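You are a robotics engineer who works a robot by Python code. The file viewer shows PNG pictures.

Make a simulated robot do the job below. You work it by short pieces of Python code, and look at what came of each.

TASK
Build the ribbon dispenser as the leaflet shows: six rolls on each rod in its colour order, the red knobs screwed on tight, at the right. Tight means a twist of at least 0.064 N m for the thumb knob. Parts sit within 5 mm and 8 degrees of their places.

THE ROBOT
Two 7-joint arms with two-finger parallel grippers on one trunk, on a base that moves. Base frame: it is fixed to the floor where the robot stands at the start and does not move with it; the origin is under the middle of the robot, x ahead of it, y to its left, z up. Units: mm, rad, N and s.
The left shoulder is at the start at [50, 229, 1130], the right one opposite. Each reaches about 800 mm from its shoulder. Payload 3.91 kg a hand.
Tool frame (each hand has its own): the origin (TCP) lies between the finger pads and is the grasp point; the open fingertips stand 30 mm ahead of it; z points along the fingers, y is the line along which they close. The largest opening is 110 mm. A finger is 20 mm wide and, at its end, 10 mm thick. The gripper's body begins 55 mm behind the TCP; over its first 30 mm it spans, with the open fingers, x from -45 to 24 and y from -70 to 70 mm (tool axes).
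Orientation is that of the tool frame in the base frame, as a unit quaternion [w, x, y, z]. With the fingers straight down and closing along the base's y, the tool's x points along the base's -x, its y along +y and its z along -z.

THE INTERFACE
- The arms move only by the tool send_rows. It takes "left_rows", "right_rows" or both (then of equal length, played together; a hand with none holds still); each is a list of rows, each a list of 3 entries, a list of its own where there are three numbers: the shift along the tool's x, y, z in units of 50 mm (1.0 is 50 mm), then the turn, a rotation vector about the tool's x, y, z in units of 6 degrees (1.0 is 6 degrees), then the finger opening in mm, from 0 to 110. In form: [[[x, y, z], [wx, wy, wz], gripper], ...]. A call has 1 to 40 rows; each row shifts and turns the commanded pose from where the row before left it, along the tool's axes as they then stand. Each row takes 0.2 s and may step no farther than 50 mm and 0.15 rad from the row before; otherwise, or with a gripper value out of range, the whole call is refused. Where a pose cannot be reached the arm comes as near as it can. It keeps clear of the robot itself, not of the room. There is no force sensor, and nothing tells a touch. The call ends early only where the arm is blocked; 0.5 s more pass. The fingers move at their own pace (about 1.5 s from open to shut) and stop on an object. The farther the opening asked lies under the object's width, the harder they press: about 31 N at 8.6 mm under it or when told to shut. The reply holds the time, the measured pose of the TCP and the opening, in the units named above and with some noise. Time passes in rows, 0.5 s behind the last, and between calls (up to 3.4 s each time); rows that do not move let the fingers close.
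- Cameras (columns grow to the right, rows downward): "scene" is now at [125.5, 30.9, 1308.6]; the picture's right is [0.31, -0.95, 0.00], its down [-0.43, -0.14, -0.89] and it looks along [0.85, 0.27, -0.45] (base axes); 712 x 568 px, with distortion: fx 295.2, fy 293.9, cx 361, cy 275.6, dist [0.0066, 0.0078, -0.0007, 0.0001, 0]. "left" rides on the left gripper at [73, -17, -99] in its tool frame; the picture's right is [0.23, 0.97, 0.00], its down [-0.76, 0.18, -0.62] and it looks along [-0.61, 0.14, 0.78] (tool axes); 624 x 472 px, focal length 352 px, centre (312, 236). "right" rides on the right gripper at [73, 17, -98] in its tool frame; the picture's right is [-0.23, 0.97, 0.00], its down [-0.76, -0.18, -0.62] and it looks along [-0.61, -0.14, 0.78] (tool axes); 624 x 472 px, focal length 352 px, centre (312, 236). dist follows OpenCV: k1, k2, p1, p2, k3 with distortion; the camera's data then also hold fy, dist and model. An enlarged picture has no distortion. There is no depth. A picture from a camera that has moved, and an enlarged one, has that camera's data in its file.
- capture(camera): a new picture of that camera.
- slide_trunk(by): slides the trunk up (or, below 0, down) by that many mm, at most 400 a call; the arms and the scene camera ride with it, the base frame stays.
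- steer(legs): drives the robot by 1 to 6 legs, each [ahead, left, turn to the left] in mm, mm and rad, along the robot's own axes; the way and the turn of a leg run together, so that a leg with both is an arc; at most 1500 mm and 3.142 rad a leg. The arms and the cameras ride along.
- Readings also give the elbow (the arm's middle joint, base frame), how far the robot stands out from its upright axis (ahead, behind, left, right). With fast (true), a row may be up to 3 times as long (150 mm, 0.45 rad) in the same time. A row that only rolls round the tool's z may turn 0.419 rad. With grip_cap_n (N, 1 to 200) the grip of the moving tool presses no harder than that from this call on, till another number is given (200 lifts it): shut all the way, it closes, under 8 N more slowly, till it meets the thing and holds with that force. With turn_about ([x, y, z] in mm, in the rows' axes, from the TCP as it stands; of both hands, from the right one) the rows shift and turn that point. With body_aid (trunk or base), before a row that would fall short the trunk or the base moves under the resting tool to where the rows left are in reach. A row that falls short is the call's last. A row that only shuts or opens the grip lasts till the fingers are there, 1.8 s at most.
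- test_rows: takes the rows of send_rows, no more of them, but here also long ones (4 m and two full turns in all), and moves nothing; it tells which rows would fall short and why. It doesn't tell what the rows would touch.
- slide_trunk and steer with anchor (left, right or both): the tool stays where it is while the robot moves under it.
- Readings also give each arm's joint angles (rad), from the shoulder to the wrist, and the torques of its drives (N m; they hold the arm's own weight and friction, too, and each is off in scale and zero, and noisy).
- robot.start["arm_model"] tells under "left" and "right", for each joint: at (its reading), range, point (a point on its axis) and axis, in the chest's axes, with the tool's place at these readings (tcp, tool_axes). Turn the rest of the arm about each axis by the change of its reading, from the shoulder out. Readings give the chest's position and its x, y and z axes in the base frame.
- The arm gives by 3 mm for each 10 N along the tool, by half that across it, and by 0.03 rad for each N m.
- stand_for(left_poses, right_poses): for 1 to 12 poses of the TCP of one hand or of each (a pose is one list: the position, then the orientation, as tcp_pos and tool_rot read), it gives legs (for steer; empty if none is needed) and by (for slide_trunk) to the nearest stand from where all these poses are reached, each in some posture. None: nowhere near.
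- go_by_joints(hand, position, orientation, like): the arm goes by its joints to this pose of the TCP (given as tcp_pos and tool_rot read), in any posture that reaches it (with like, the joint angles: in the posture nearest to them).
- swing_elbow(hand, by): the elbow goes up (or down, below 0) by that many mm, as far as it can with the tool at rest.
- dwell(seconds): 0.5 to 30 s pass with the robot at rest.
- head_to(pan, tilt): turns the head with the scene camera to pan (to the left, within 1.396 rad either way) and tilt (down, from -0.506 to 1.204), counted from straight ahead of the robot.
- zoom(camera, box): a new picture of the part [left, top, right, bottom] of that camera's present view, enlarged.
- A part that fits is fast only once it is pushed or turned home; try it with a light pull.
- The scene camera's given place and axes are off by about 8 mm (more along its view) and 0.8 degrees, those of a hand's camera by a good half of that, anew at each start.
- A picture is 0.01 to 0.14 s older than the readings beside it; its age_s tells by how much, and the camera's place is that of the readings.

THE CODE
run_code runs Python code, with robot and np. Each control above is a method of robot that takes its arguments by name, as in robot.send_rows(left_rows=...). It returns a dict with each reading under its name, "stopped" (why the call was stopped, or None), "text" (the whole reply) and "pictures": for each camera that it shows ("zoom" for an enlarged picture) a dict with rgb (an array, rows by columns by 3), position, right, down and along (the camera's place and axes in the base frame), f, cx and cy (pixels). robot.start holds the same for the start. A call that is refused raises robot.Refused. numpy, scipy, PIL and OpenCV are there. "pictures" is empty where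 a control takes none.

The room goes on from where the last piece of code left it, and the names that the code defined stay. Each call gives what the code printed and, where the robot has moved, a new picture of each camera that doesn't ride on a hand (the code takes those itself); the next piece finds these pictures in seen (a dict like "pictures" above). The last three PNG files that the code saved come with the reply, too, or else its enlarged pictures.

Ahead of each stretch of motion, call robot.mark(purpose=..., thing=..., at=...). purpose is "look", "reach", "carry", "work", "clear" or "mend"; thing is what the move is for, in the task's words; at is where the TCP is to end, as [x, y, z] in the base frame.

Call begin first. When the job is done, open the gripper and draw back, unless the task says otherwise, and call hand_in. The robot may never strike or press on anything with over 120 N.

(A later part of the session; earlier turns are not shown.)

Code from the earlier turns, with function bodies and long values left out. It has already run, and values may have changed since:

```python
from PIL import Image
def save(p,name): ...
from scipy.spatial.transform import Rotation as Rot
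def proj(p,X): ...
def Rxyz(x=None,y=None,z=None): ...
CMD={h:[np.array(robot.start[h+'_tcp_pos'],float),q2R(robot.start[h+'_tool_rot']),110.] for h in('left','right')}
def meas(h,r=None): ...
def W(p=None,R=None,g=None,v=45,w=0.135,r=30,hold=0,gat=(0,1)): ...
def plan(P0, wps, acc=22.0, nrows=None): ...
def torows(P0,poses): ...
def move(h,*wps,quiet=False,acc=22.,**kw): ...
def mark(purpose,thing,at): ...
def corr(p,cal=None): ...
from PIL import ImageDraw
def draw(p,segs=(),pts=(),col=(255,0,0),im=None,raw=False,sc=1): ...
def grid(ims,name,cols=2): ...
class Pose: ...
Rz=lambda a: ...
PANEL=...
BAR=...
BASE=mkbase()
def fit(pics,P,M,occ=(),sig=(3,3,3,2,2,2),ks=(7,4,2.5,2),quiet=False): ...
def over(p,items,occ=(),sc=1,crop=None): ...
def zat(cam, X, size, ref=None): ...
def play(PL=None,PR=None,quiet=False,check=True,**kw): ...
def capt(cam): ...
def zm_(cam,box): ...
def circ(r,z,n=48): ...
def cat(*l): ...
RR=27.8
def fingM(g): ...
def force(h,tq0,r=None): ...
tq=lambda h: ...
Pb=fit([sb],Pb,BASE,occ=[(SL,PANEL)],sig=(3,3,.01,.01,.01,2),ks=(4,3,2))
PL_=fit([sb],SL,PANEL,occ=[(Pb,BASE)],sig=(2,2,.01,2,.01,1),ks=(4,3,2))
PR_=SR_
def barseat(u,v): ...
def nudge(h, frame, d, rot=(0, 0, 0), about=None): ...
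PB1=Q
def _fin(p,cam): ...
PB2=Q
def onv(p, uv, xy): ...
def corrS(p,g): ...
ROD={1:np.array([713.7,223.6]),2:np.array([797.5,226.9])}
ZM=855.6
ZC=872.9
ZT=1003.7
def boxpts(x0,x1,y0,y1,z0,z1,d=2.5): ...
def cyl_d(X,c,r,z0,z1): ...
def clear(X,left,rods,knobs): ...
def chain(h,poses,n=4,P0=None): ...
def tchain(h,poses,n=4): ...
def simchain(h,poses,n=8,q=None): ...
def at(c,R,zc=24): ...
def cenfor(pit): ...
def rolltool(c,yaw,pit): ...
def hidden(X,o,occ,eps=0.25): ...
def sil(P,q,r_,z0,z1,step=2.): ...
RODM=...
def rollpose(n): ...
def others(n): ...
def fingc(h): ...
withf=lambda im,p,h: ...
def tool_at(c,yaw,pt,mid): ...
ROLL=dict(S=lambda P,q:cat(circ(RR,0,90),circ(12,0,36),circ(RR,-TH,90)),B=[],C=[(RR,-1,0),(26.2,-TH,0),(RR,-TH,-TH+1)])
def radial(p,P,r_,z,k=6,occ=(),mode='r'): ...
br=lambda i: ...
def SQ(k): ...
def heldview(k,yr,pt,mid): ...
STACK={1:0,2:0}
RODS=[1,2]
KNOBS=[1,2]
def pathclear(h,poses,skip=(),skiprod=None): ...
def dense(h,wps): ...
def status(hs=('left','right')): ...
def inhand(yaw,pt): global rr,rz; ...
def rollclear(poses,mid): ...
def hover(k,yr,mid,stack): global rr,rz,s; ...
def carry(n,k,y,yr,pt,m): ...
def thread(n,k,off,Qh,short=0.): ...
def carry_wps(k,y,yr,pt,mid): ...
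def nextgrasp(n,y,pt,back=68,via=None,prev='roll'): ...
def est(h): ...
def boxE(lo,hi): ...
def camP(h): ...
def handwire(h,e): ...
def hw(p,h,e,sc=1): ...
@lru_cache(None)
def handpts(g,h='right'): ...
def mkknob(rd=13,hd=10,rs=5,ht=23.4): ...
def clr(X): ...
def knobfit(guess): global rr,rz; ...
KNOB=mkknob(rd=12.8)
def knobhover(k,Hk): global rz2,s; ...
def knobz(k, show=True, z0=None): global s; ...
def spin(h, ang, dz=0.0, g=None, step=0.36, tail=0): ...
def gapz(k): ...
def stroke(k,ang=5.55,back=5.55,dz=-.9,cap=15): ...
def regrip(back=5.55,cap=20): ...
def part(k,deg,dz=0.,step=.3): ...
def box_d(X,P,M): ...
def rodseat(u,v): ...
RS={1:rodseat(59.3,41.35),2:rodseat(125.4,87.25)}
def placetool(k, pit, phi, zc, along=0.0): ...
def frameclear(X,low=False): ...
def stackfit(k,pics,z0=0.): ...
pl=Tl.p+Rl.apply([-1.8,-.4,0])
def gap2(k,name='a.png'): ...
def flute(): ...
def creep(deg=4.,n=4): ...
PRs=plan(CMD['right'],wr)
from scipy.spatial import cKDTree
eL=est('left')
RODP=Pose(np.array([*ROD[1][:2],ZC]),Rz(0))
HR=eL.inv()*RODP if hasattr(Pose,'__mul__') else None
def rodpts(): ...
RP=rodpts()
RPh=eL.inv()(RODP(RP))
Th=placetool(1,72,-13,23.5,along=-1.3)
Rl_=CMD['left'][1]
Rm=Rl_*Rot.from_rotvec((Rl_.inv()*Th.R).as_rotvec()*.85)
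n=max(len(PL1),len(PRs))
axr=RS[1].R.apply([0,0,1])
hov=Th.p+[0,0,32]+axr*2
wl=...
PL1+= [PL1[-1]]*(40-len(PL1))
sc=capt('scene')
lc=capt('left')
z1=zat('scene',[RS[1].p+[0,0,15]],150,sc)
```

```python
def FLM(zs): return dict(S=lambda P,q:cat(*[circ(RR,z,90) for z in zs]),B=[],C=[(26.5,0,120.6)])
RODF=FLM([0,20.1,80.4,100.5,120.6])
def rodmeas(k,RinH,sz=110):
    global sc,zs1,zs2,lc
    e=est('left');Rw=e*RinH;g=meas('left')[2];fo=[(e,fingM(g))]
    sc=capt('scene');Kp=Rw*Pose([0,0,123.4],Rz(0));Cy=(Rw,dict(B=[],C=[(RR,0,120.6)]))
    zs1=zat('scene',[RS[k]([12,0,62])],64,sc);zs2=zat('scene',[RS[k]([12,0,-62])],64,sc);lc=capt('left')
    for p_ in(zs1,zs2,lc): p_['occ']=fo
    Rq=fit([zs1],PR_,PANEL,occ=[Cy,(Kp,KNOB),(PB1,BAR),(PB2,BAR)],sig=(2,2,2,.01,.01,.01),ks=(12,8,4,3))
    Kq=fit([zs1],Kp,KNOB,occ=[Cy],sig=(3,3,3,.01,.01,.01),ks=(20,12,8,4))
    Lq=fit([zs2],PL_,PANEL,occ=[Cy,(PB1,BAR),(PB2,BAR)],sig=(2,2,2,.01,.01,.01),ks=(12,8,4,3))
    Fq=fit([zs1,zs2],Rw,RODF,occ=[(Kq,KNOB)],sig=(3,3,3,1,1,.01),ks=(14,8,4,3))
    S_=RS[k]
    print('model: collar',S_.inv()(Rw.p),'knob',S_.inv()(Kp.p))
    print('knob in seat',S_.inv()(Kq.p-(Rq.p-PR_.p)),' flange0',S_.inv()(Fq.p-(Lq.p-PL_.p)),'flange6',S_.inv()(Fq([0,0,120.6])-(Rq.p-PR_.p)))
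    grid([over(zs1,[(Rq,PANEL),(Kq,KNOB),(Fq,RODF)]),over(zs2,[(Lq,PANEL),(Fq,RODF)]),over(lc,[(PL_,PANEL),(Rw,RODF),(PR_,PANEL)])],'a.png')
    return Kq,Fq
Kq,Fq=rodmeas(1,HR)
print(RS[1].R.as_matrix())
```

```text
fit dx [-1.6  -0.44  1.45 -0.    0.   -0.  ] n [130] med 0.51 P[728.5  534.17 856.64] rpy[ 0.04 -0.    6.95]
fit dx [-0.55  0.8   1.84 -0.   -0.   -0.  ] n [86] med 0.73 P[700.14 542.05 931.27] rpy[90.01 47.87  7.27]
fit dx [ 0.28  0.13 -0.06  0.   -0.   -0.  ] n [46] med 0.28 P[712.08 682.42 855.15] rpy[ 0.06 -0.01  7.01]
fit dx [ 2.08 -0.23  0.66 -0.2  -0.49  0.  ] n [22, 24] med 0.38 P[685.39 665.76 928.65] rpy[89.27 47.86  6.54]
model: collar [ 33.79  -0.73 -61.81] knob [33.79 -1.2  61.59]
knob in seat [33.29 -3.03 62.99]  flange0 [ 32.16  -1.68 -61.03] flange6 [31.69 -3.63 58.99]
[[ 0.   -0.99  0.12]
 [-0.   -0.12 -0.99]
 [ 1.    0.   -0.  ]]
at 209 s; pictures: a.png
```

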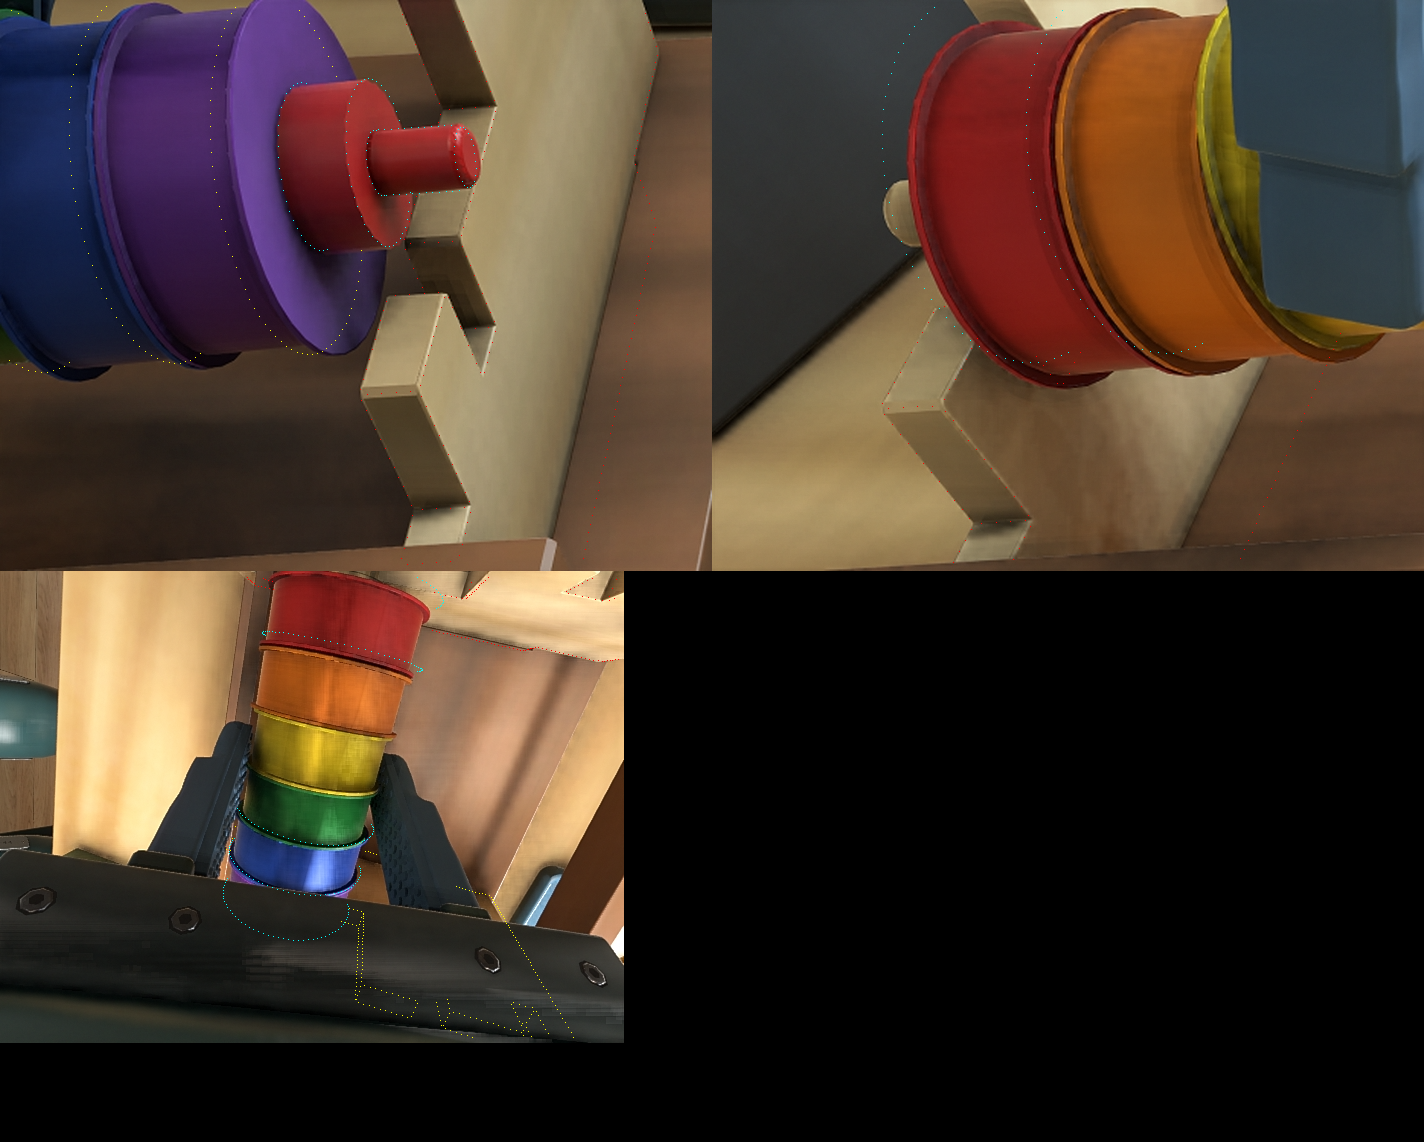

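```python
e=est('left');Rw=e*HR;S_=RS[1]
zl=zat('left',[Rw([0,0,10])],330,lc);zl['occ']=lc['occ']
zs3=zat('scene',[RS[1]([30,0,0])],100,sc);zs3['occ']=lc['occ']
R1=dict(S=lambda P,q:cat(circ(RR,0.3,120),circ(RR,19.8,120)),B=[],C=[(26.3,0,20.1)])
for i in range(6):
    P0=Rw*Pose([0,0,20.1*i],Rz(0));P0=Pose(P0.p-[0,0,0 if i in(2,3) else 3],P0.R)
    oc=[(P0,dict(B=[],C=[(26.5,20.1,20.1*(6-i)),(26.5,-20.1*i,0)] if 0<i<5 else [(26.5,20.1,120)] if i==0 else [(26.5,-100,0)]))]
    Q=fit([zs3,lc],P0,R1,occ=oc,sig=(3,3,3,1.5,1.5,.01),ks=(8,6,4,3,2),quiet=True)
    print(i,S_.inv()(Q([0,0,10.05]))-[0,0,20.1*i+10.05],S_.R.inv().apply(Q.R.apply([0,0,1]))*57.3)
    globals()['Q%d'%i]=Q
it=[(globals()['Q%d'%i],R1) for i in range(6)]
grid([over(zs3,it),over(lc,it),draw(zl)],'a.png')
```

```text
0 [ 30.18  -0.48 -58.73] [ 0.39 -0.86 57.29]
1 [ 31.41   1.29 -59.14] [ 0.81 -1.01 57.29]
2 [ 35.18   0.35 -59.47] [ 2.41 -1.44 57.23]
3 [ 35.14  -0.96 -61.47] [-0.76 -1.24 57.28]
4 [ 31.24   0.04 -60.16] [-0.81 -0.16 57.29]
5 [ 31.25  -1.   -60.81] [-1.26 -1.71 57.26]
at 209 s; pictures: a.png
```

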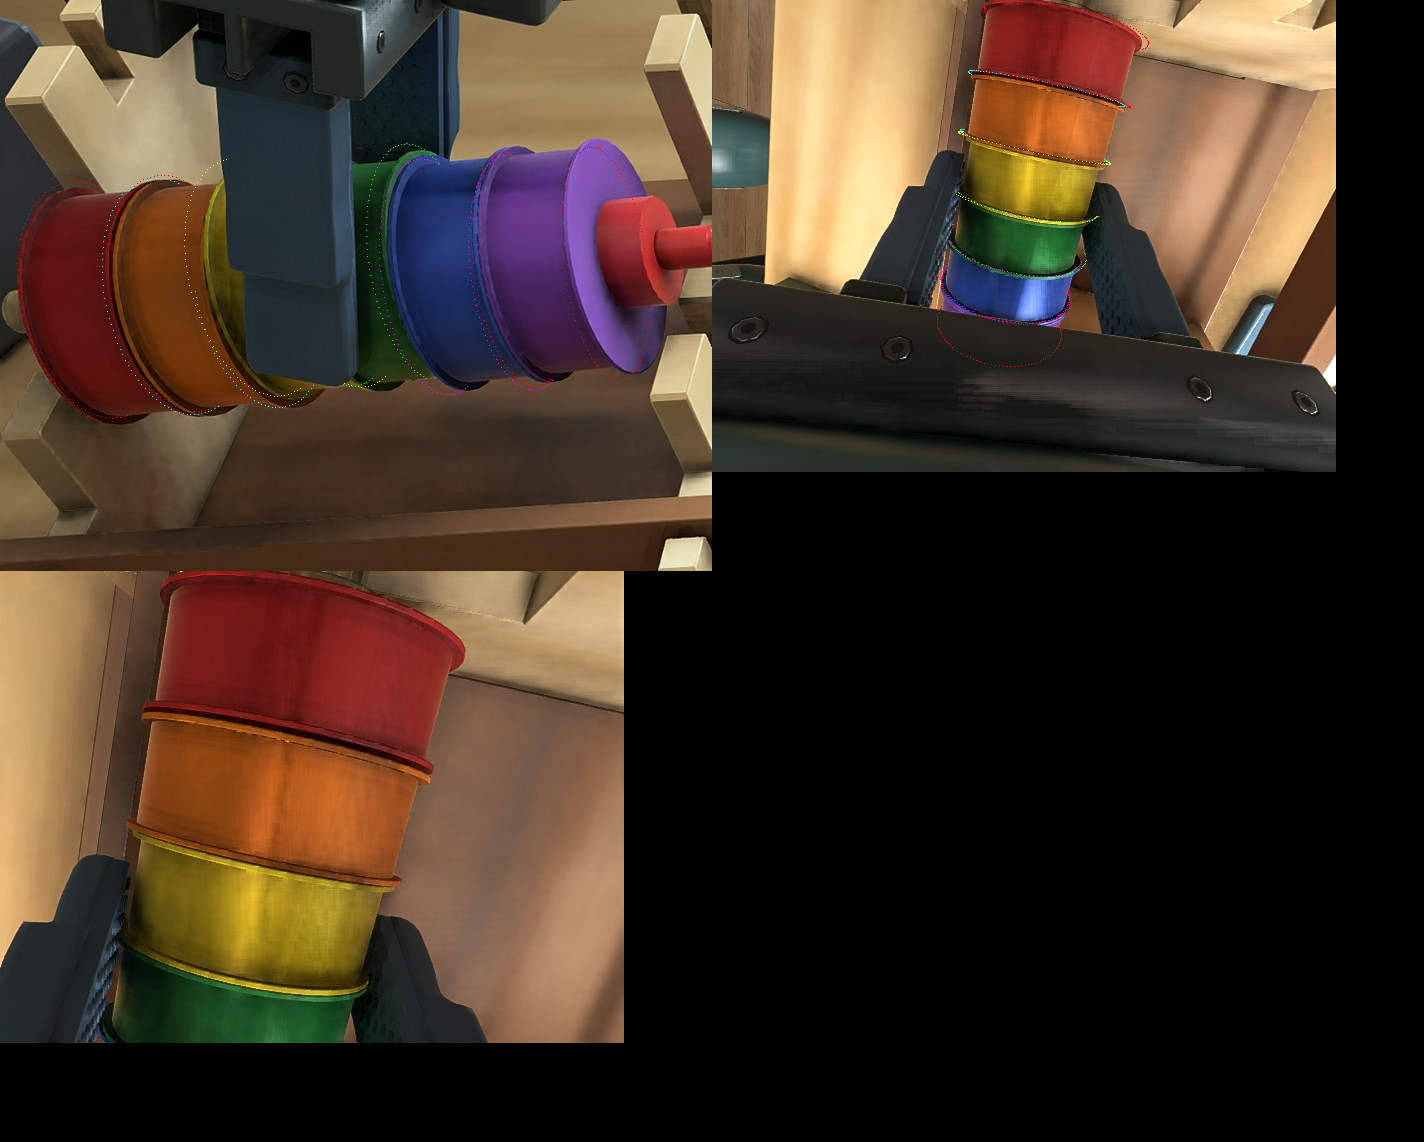

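```python
oc=[(Rw,dict(B=[],C=[(RR+2,-3,124)]))]
Lh=fit([lc],PL_,PANEL,occ=oc+[(PB1,BAR),(PB2,BAR)],sig=(2,2,2,.01,.01,.01),ks=(6,4,3,2))
Bh=fit([lc],Pb,BASE,occ=oc+[(PB1,BAR),(PB2,BAR),(PL_,PANEL),(PR_,PANEL)],sig=(2,2,.5,.01,.01,1),ks=(6,4,3,2))
print('panel shift',S_.R.inv().apply(Lh.p-PL_.p),'base shift',S_.R.inv().apply(Bh.p-Pb.p))
it=[]
for i in(0,1,4):
    P0=Rw*Pose([0,0,20.1*i+1],Rz(0));P0=Pose(P0.p-[0,0,2],P0.R)
    o_=[(P0,dict(B=[],C=[(26.5,20.1,20.1*(6-i)),(26.5,-20.1*i,0)] if i else [(26.5,20.1,120)]))]
    Q=fit([lc]+([zl] if i<2 else []),P0,R1,occ=o_,sig=(3,3,3,2,2,.01),ks=(8,6,4,3,2),quiet=True);it.append((Q,R1))
    print(i,S_.inv()(Q([0,0,10.05]))-[0,0,20.1*i+10.05],S_.R.inv().apply(Q.R.apply([0,0,1]))*57.3)
PEG=dict(S=lambda P,q:cat(circ(4.7,-17,40),sil(P,q,5,-16,-8,.7)),B=[],C=[(5,-17,0)])
zp=zat('scene',[Rw([0,0,-12])],30,sc);zp['occ']=lc['occ']
Pq=fit([zp],Pose(Rw.p+axr*2,Rw.R),PEG,occ=[(it[0][0],dict(B=[],C=[(RR+1,-1,120)]))],sig=(3,3,3,.01,.01,.01),ks=(30,16,8,5))
def onray(P,y,cam=sc):
    o=S_.inv()(corr(cam)['position']);x=S_.inv()(P);d=x-o;return x+d*(y-x[1])/d[1]
for y in(-2,-1,0,1): print(y,'knob',onray(Kq.p-[-.22,.46,.05],y),'peg',onray(Pq([0,0,-17])-[.28,.13,-.06],y)+[0,0,17])
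grid([over(lc,[(Lh,PANEL),(Bh,BASE)]+it),over(zl,it),over(zp,[(Pq,PEG)])],'a.png')
```

```text
fit dx [-1.31 -0.18  0.9  -0.   -0.   -0.  ] n [61] med 0.47 P[710.54 681.92 856.11] rpy[ 0.06 -0.01  7.01]
fit dx [-1.36  0.12 -0.52  0.    0.   -0.27] n [132] med 0.11 P[718.55 608.13 854.68] rpy[ 0.   -0.    6.71]
panel shift [0.9  1.31 0.18] base shift [-0.52  1.36 -0.12]
0 [ 32.38  -3.08 -58.99] [-0.16 -0.72 57.3 ]
1 [ 31.09  -0.97 -59.3 ] [ 0.54 -0.97 57.29]
4 [ 31.05   0.92 -59.97] [-0.61  0.62 57.29]
fit dx [ 1.05 -4.39  0.56 -0.   -0.    0.  ] n [13] med 0.51 P[681.88 663.39 926.62] rpy[90.01 47.87  7.27]
-2 knob [34.34 -2.   63.71] peg [ 26.51  -2.   -62.71]
-1 knob [35.18 -1.   64.21] peg [ 27.38  -1.   -61.85]
0 knob [36.03  0.   64.7 ] peg [ 28.24   0.   -61.  ]
1 knob [36.87  1.   65.19] peg [ 29.1    1.   -60.15]
at 209 s; pictures: a.png
```

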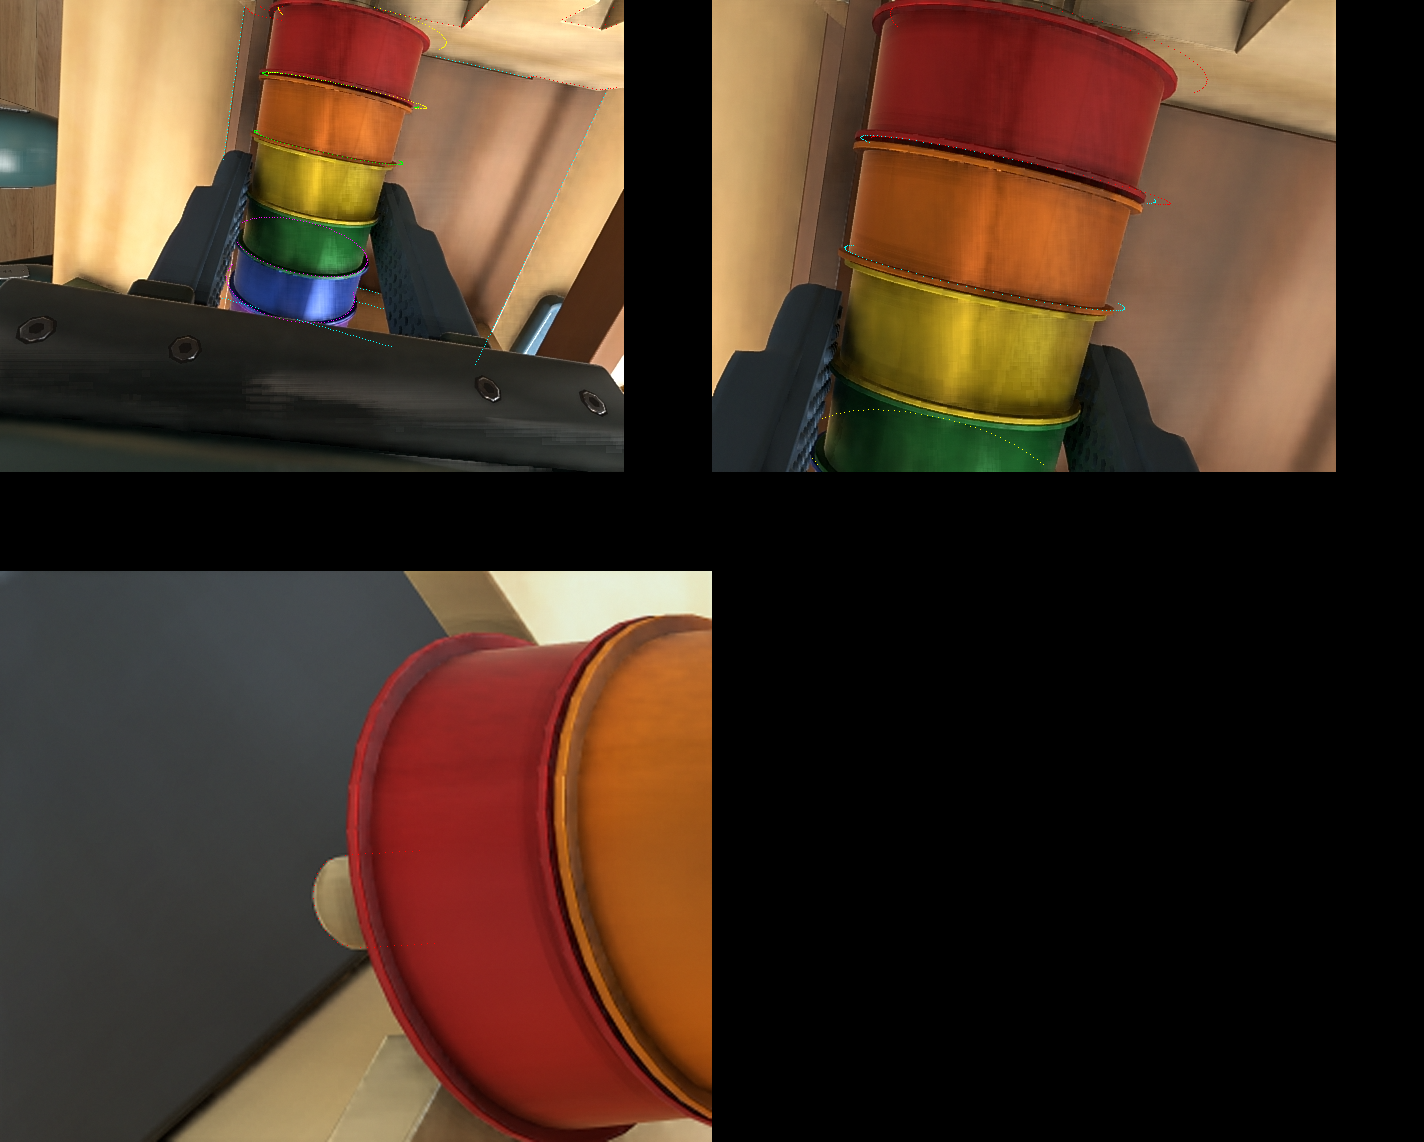

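```python
print(ROLL['C'],RODM['C'],KNOB['C'])
q=corr(lc);o=S_.inv()(q['position']);print('cam in seat',o)
# rectified view: project onto the plane through the rod axis that faces the camera
img=np.asarray(lc['rgb']).astype(np.uint8)
import cv2
def planeview(pic,xh,zs=(-85,45),ys=(-45,45),s=6):
    Z,Y=np.meshgrid(np.arange(*zs,1/s),np.arange(*ys,1/s),indexing='ij')
    X=S_(np.c_[np.full(Z.size,xh),Y.ravel(),Z.ravel()]);uv=proj(corr(pic),X).reshape(*Z.shape,2).astype(np.float32)
    im=Image.fromarray(cv2.remap(np.asarray(pic['rgb']).astype(np.uint8),uv[...,0],uv[...,1],cv2.INTER_CUBIC));d=ImageDraw.Draw(im)
    for y in range(ys[0]+5,ys[1],5):
        for z in range(zs[0]+5,zs[1],5): u,v=(y-ys[0])*s,(z-zs[0])*s;d.ellipse([u-1,v-1,u+1,v+1],fill=(255,255,255) if y else (0,0,0))
    for z in range(zs[0]+5,zs[1],10): d.text((2,(z-zs[0])*s-5),str(z),fill=(0,0,0))
    for y in range(ys[0]+5,ys[1],10): d.text(((y-ys[0])*s-5,2),str(y),fill=(0,255,255))
    return im
planeview(lc,38,s=9).save('a.png')
```

```text
[(27.8, -1, 0), (26.2, -20.1, 0), (27.8, -20.1, -19.1)] [(5.03, 0, 123), (3, 123, 130.8), (12.3, -4, 0)] [(12.8, 0, 10), (5, 10, 22.9)]
cam in seat [166.15 -13.41 -31.73]
at 209 s; pictures: a.png
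```

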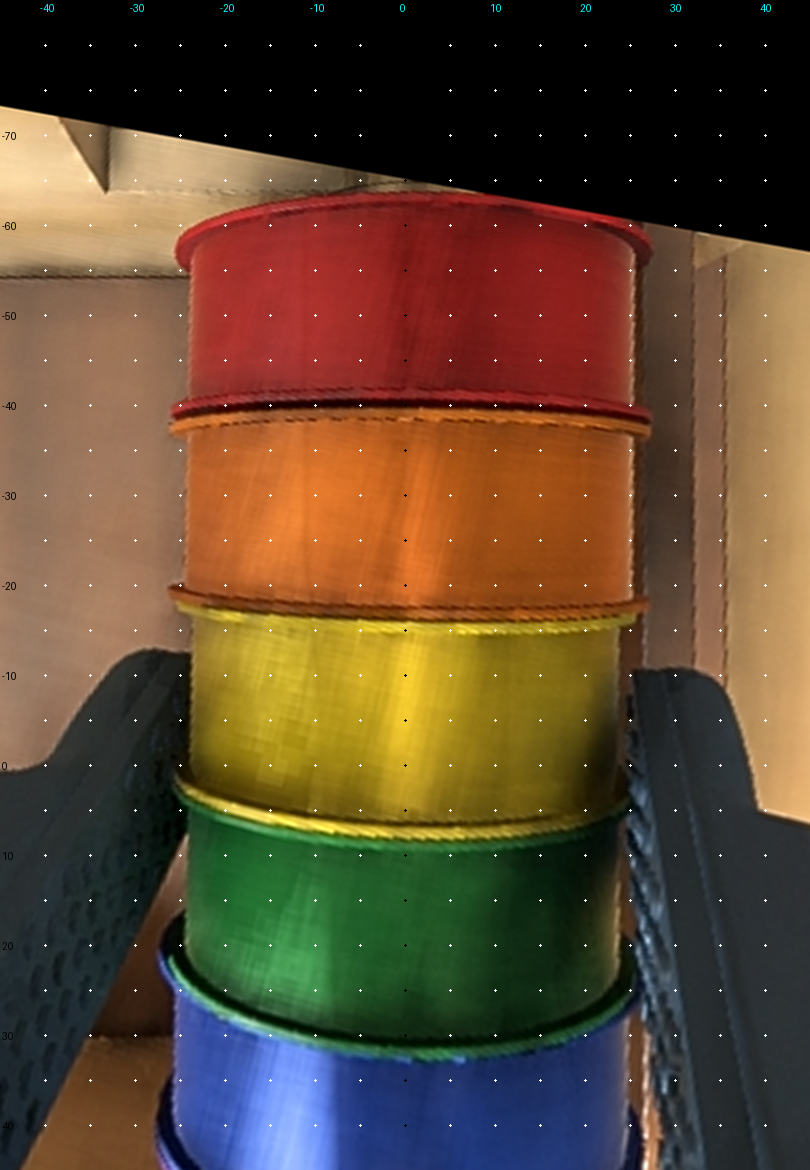

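```python
cen=S_([31.6,-.65,4.5])
p_,R_=nudge('left',S_,[-3.5,.65,-4.4],(-1.1,-2.0,0),about=cen)
mark('carry','rod with six rolls',p_-[0,0,28])
e0=est('left')
RodW=Pose(S_([29.3,.6,-60.0]),Rxyz(x=[0,0,1],z=S_.R.apply([.039,-.021,1])/np.linalg.norm([.039,-.021,1])))
HR1=e0.inv()*RodW
move('left',W(p_,R_,v=6,hold=1))
def rodmeas(k,RinH,xh=None):
    global sc,zs1,zs2,lc,Kq,Pq
    S_=RS[k];e=est('left');Rw=e*RinH;g=meas('left')[2];fo=[(e,fingM(g))]
    sc=capt('scene');Kp=Rw*Pose([0,0,123.4],Rz(0));Cy=(Rw,dict(B=[],C=[(RR+.5,0,122)]))
    zs1=zat('scene',[RS[k]([12,0,66])],56,sc);zs2=zat('scene',[RS[k]([12,0,-66])],56,sc);lc=capt('left')
    for p_ in(zs1,zs2,lc): p_['occ']=fo
    ob=[(PB1,BAR),(PB2,BAR)]
    Rq=fit([zs1],PR_,PANEL,occ=[Cy,(Kp,KNOB)]+ob,sig=(2,2,.01,.01,.01,.01),ks=(12,8,4,3),quiet=True)
    Kq=fit([zs1],Kp,KNOB,occ=[Cy,(Rq,PANEL)],sig=(3,3,3,.01,.01,.01),ks=(14,10,6,4),quiet=True)
    Lq=fit([zs2],PL_,PANEL,occ=[Cy]+ob,sig=(2,2,.01,.01,.01,.01),ks=(12,8,4,3),quiet=True)
    Pq=fit([zs2],Rw,PEG,occ=[Cy],sig=(3,3,3,.01,.01,.01),ks=(10,8,5),quiet=True)
    o=S_.inv()(corr(sc)['position'])
    def oh(P,h): x=S_.inv()(P);d=x-o;return x+d*(h-x[0])/d[0]
    a=S_.inv()(Rw([0,0,-17]));b=S_.inv()(Kp.p)
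    print('panel shifts',Rq.p-PR_.p,Lq.p-PL_.p)
    print('model peg',a+[0,0,17],'knob',b,'\nseen  peg',oh(Pq([0,0,-17])-(Lq.p-PL_.p),a[0])+[0,0,17],'knob',oh(Kq.p-(Rq.p-PR_.p),b[0]),' want z -64.7 / 58.7')
    grid([over(zs1,[(Rq,PANEL),(Kq,KNOB)]),over(zs2,[(Lq,PANEL),(Pq,PEG)]),over(lc,[(PL_,PANEL),(Rw,RODF)])],'a.png')
rodmeas(1,HR1)
```

```text
left t 210.2 cmd [695.76 600.97 946.69] err [ 0.44 -0.37  2.11] fk [ 1.23 -1.41  1.83] rot [-0.09 -0.28  0.09] open 50.6 | q [1.822, 0.639, -2.005, 1.415, 1.723, -1.728, -0.824] tq [13.99, -1.21, 5.32, -1.52, -0.03, -0.38, -0.11]
panel shifts [0.   0.36 0.  ] [0.35 0.25 0.  ]
model peg [ 27.85   0.04 -64.66] knob [28.58 -0.29 58.74] 
seen  peg [ 27.85   0.69 -63.9 ] knob [28.58  1.67 60.26]  want z -64.7 / 58.7
at 210 s; pictures: scene, a.png
```

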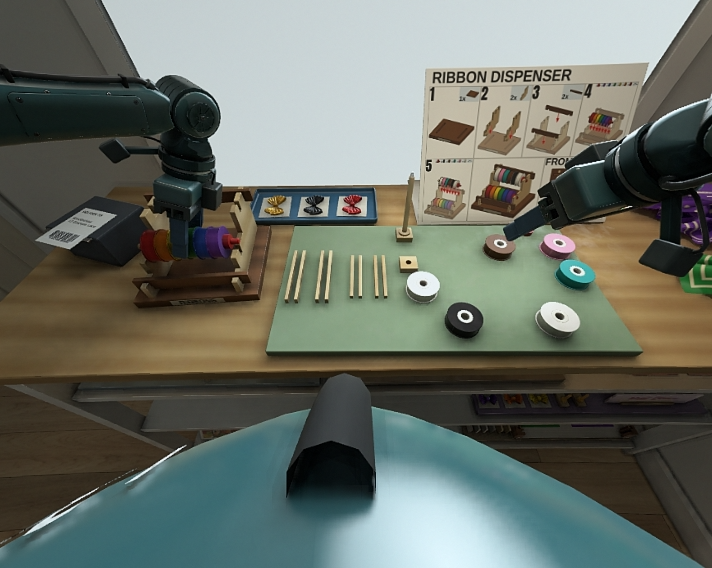

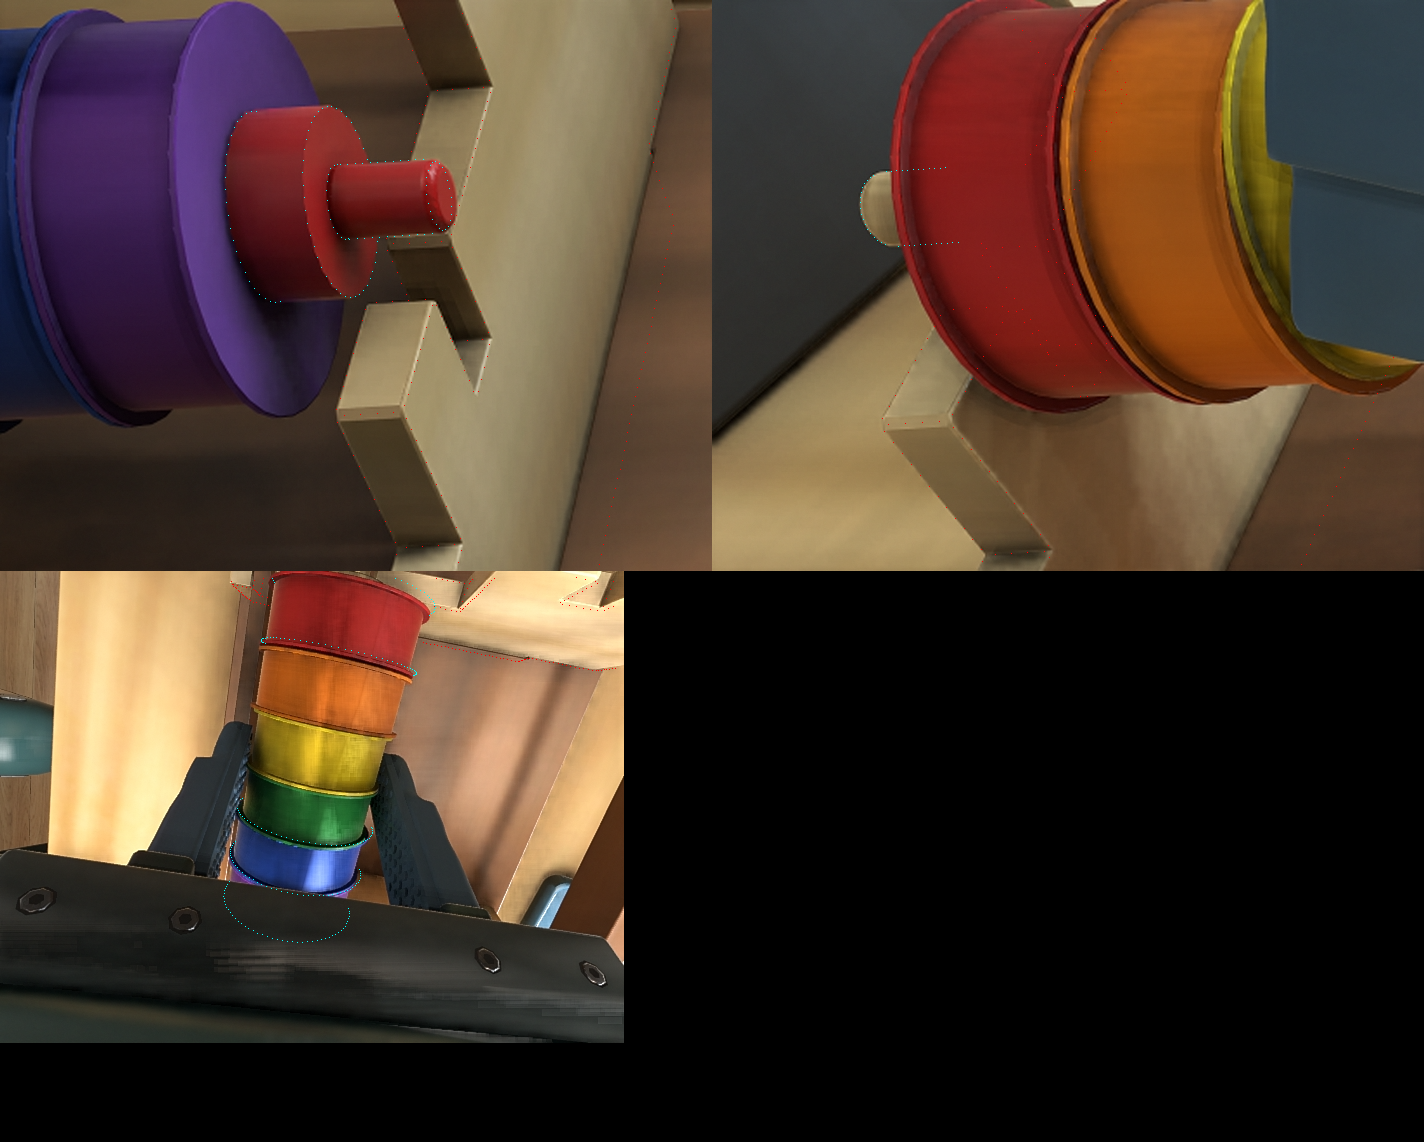

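```python
t0=tq('left')
p_,R_=nudge('left',S_,[-1.5,-.3,-.5])
move('left',W(p_,R_,v=4,r=.5),W(p_-[0,0,10],v=5,hold=1))
print('F',force('left',t0))
rodmeas(1,HR1)
```

```text
left t 211.3 cmd [696.   601.51 935.19] err [-0.2  -0.31  1.71] fk [ 0.66 -1.67  1.47] rot [-0.11 -0.43 -0.01] open 50.6 | q [1.799, 0.639, -2.007, 1.415, 1.709, -1.709, -0.82] tq [14.02, -0.69, 5.45, -1.26, -0.02, -0.43, -0.09]
F [-2.45  0.69  0.68 -0.14 -0.42 -0.09]
panel shifts [-0.16  0.35  0.  ] [0.26 0.28 0.  ]
model peg [ 16.08  -0.17 -65.22] knob [16.91 -0.24 58.18] 
seen  peg [ 16.08   0.19 -65.17] knob [16.91  1.33 59.1 ]  want z -64.7 / 58.7
at 211 s; pictures: scene, a.png
```

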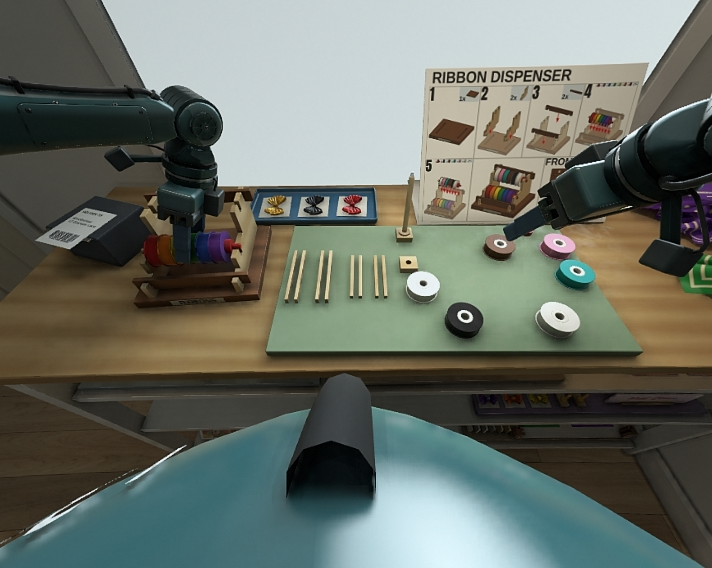

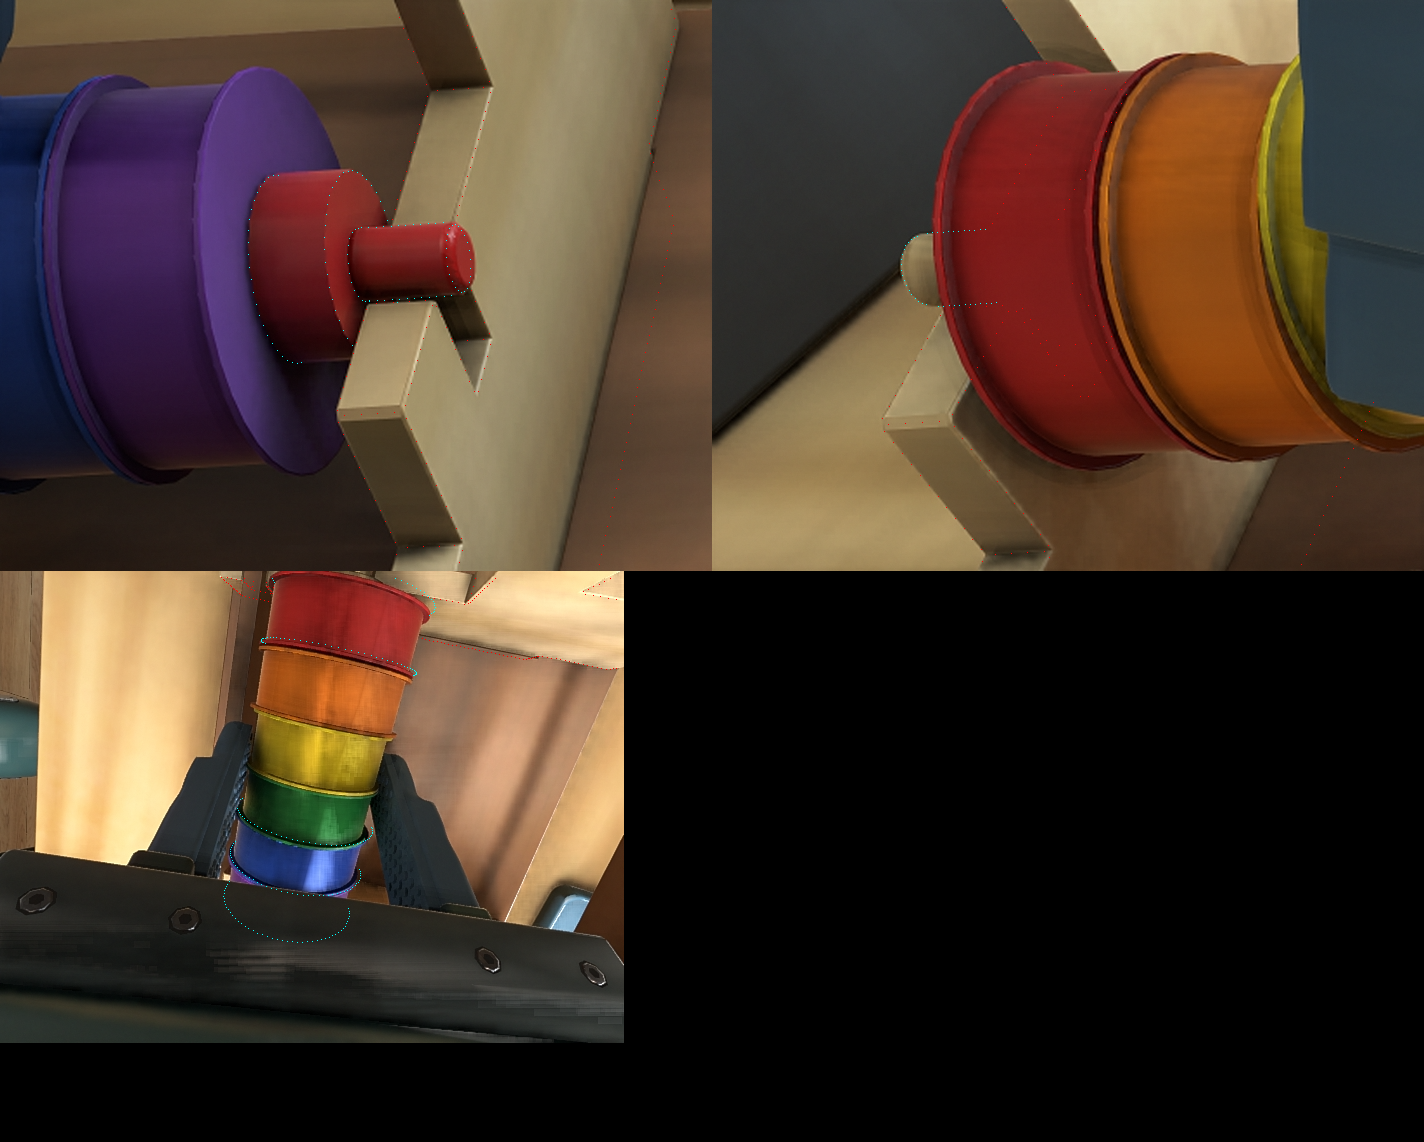

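```python
t0=tq('left');p_=CMD['left'][0]+S_.R.apply([-17.2,-.2,.2])
print(frameclear(p_+[0,0,1]+CMD['left'][1].apply(handpts(62,'left'))))
move('left',W(p_,v=5,hold=1))
print('F',force('left',t0))
rodmeas(1,HR1)
```

```text
{'L': np.float64(53.95545336075335), 'R': np.float64(5.2894329127858715), 'rear': np.float64(27.097577000774255), 'front': np.float64(7.516294315029577), 'base': np.float64(23.760730028708167)}
left t 213.1 cmd [696.22 601.33 917.99] err [-0.42 -0.43  1.01] fk [ 1.42 -1.63  1.89] rot [-0.09 -0.28  0.09] open 50.6 | q [1.765, 0.632, -2.011, 1.403, 1.691, -1.681, -0.817] tq [13.28, -1.57, 4.85, -1.4, -0.18, -0.01, -0.08]
F [ 3.09 -1.12 -3.43  0.26  0.28  0.04]
panel shifts [-0.25  0.18  0.  ] [0.27 0.27 0.  ]
model peg [ -1.41  -0.03 -64.98] knob [-0.67 -0.36 58.42] 
seen  peg [ -1.41   3.71 -62.89] knob [-0.67 -1.75 58.3 ]  want z -64.7 / 58.7
at 213 s; pictures: scene, a.png
```

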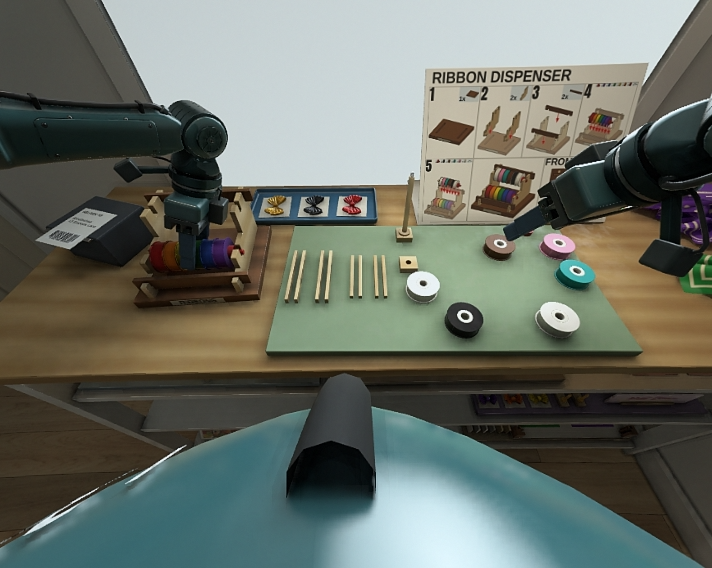

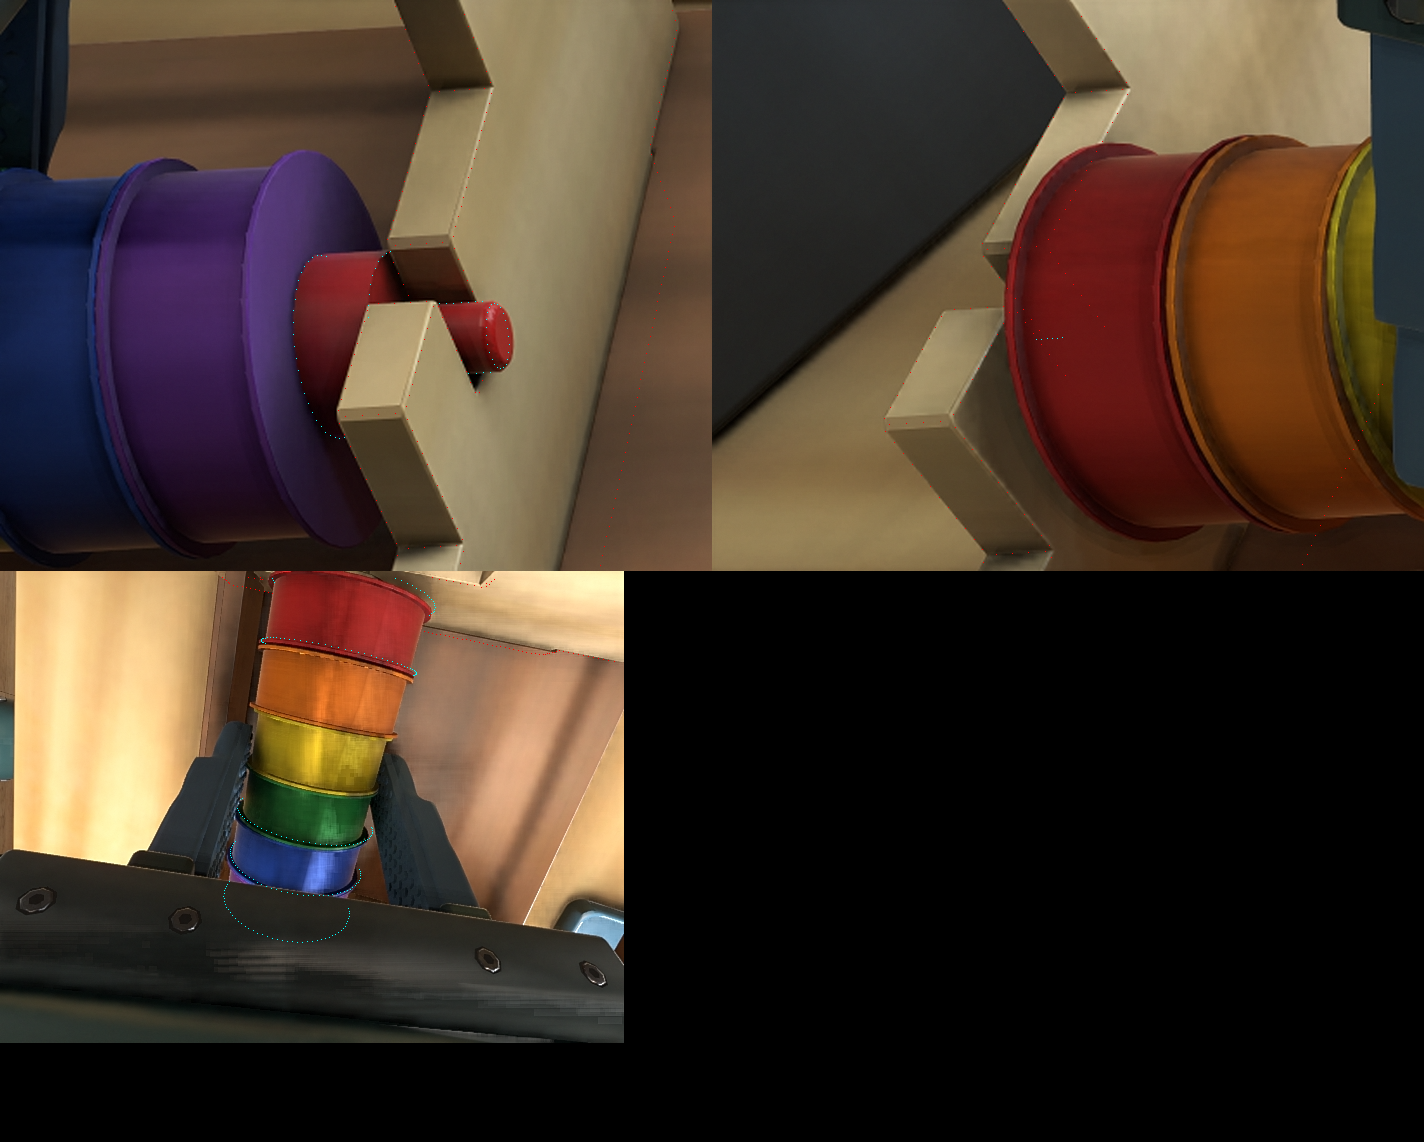

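```python
KNOBS[:]=[2]
a=zm_('scene',[425,152,485,200]);b=zm_('scene',[468,158,540,218]);c=zm_('scene',[400,265,446,305]);d=zm_('scene',[534,298,584,340])
grid([draw(x) for x in(a,b,c,d)],'a.png')
```

```text
at 213 s; pictures: a.png
```

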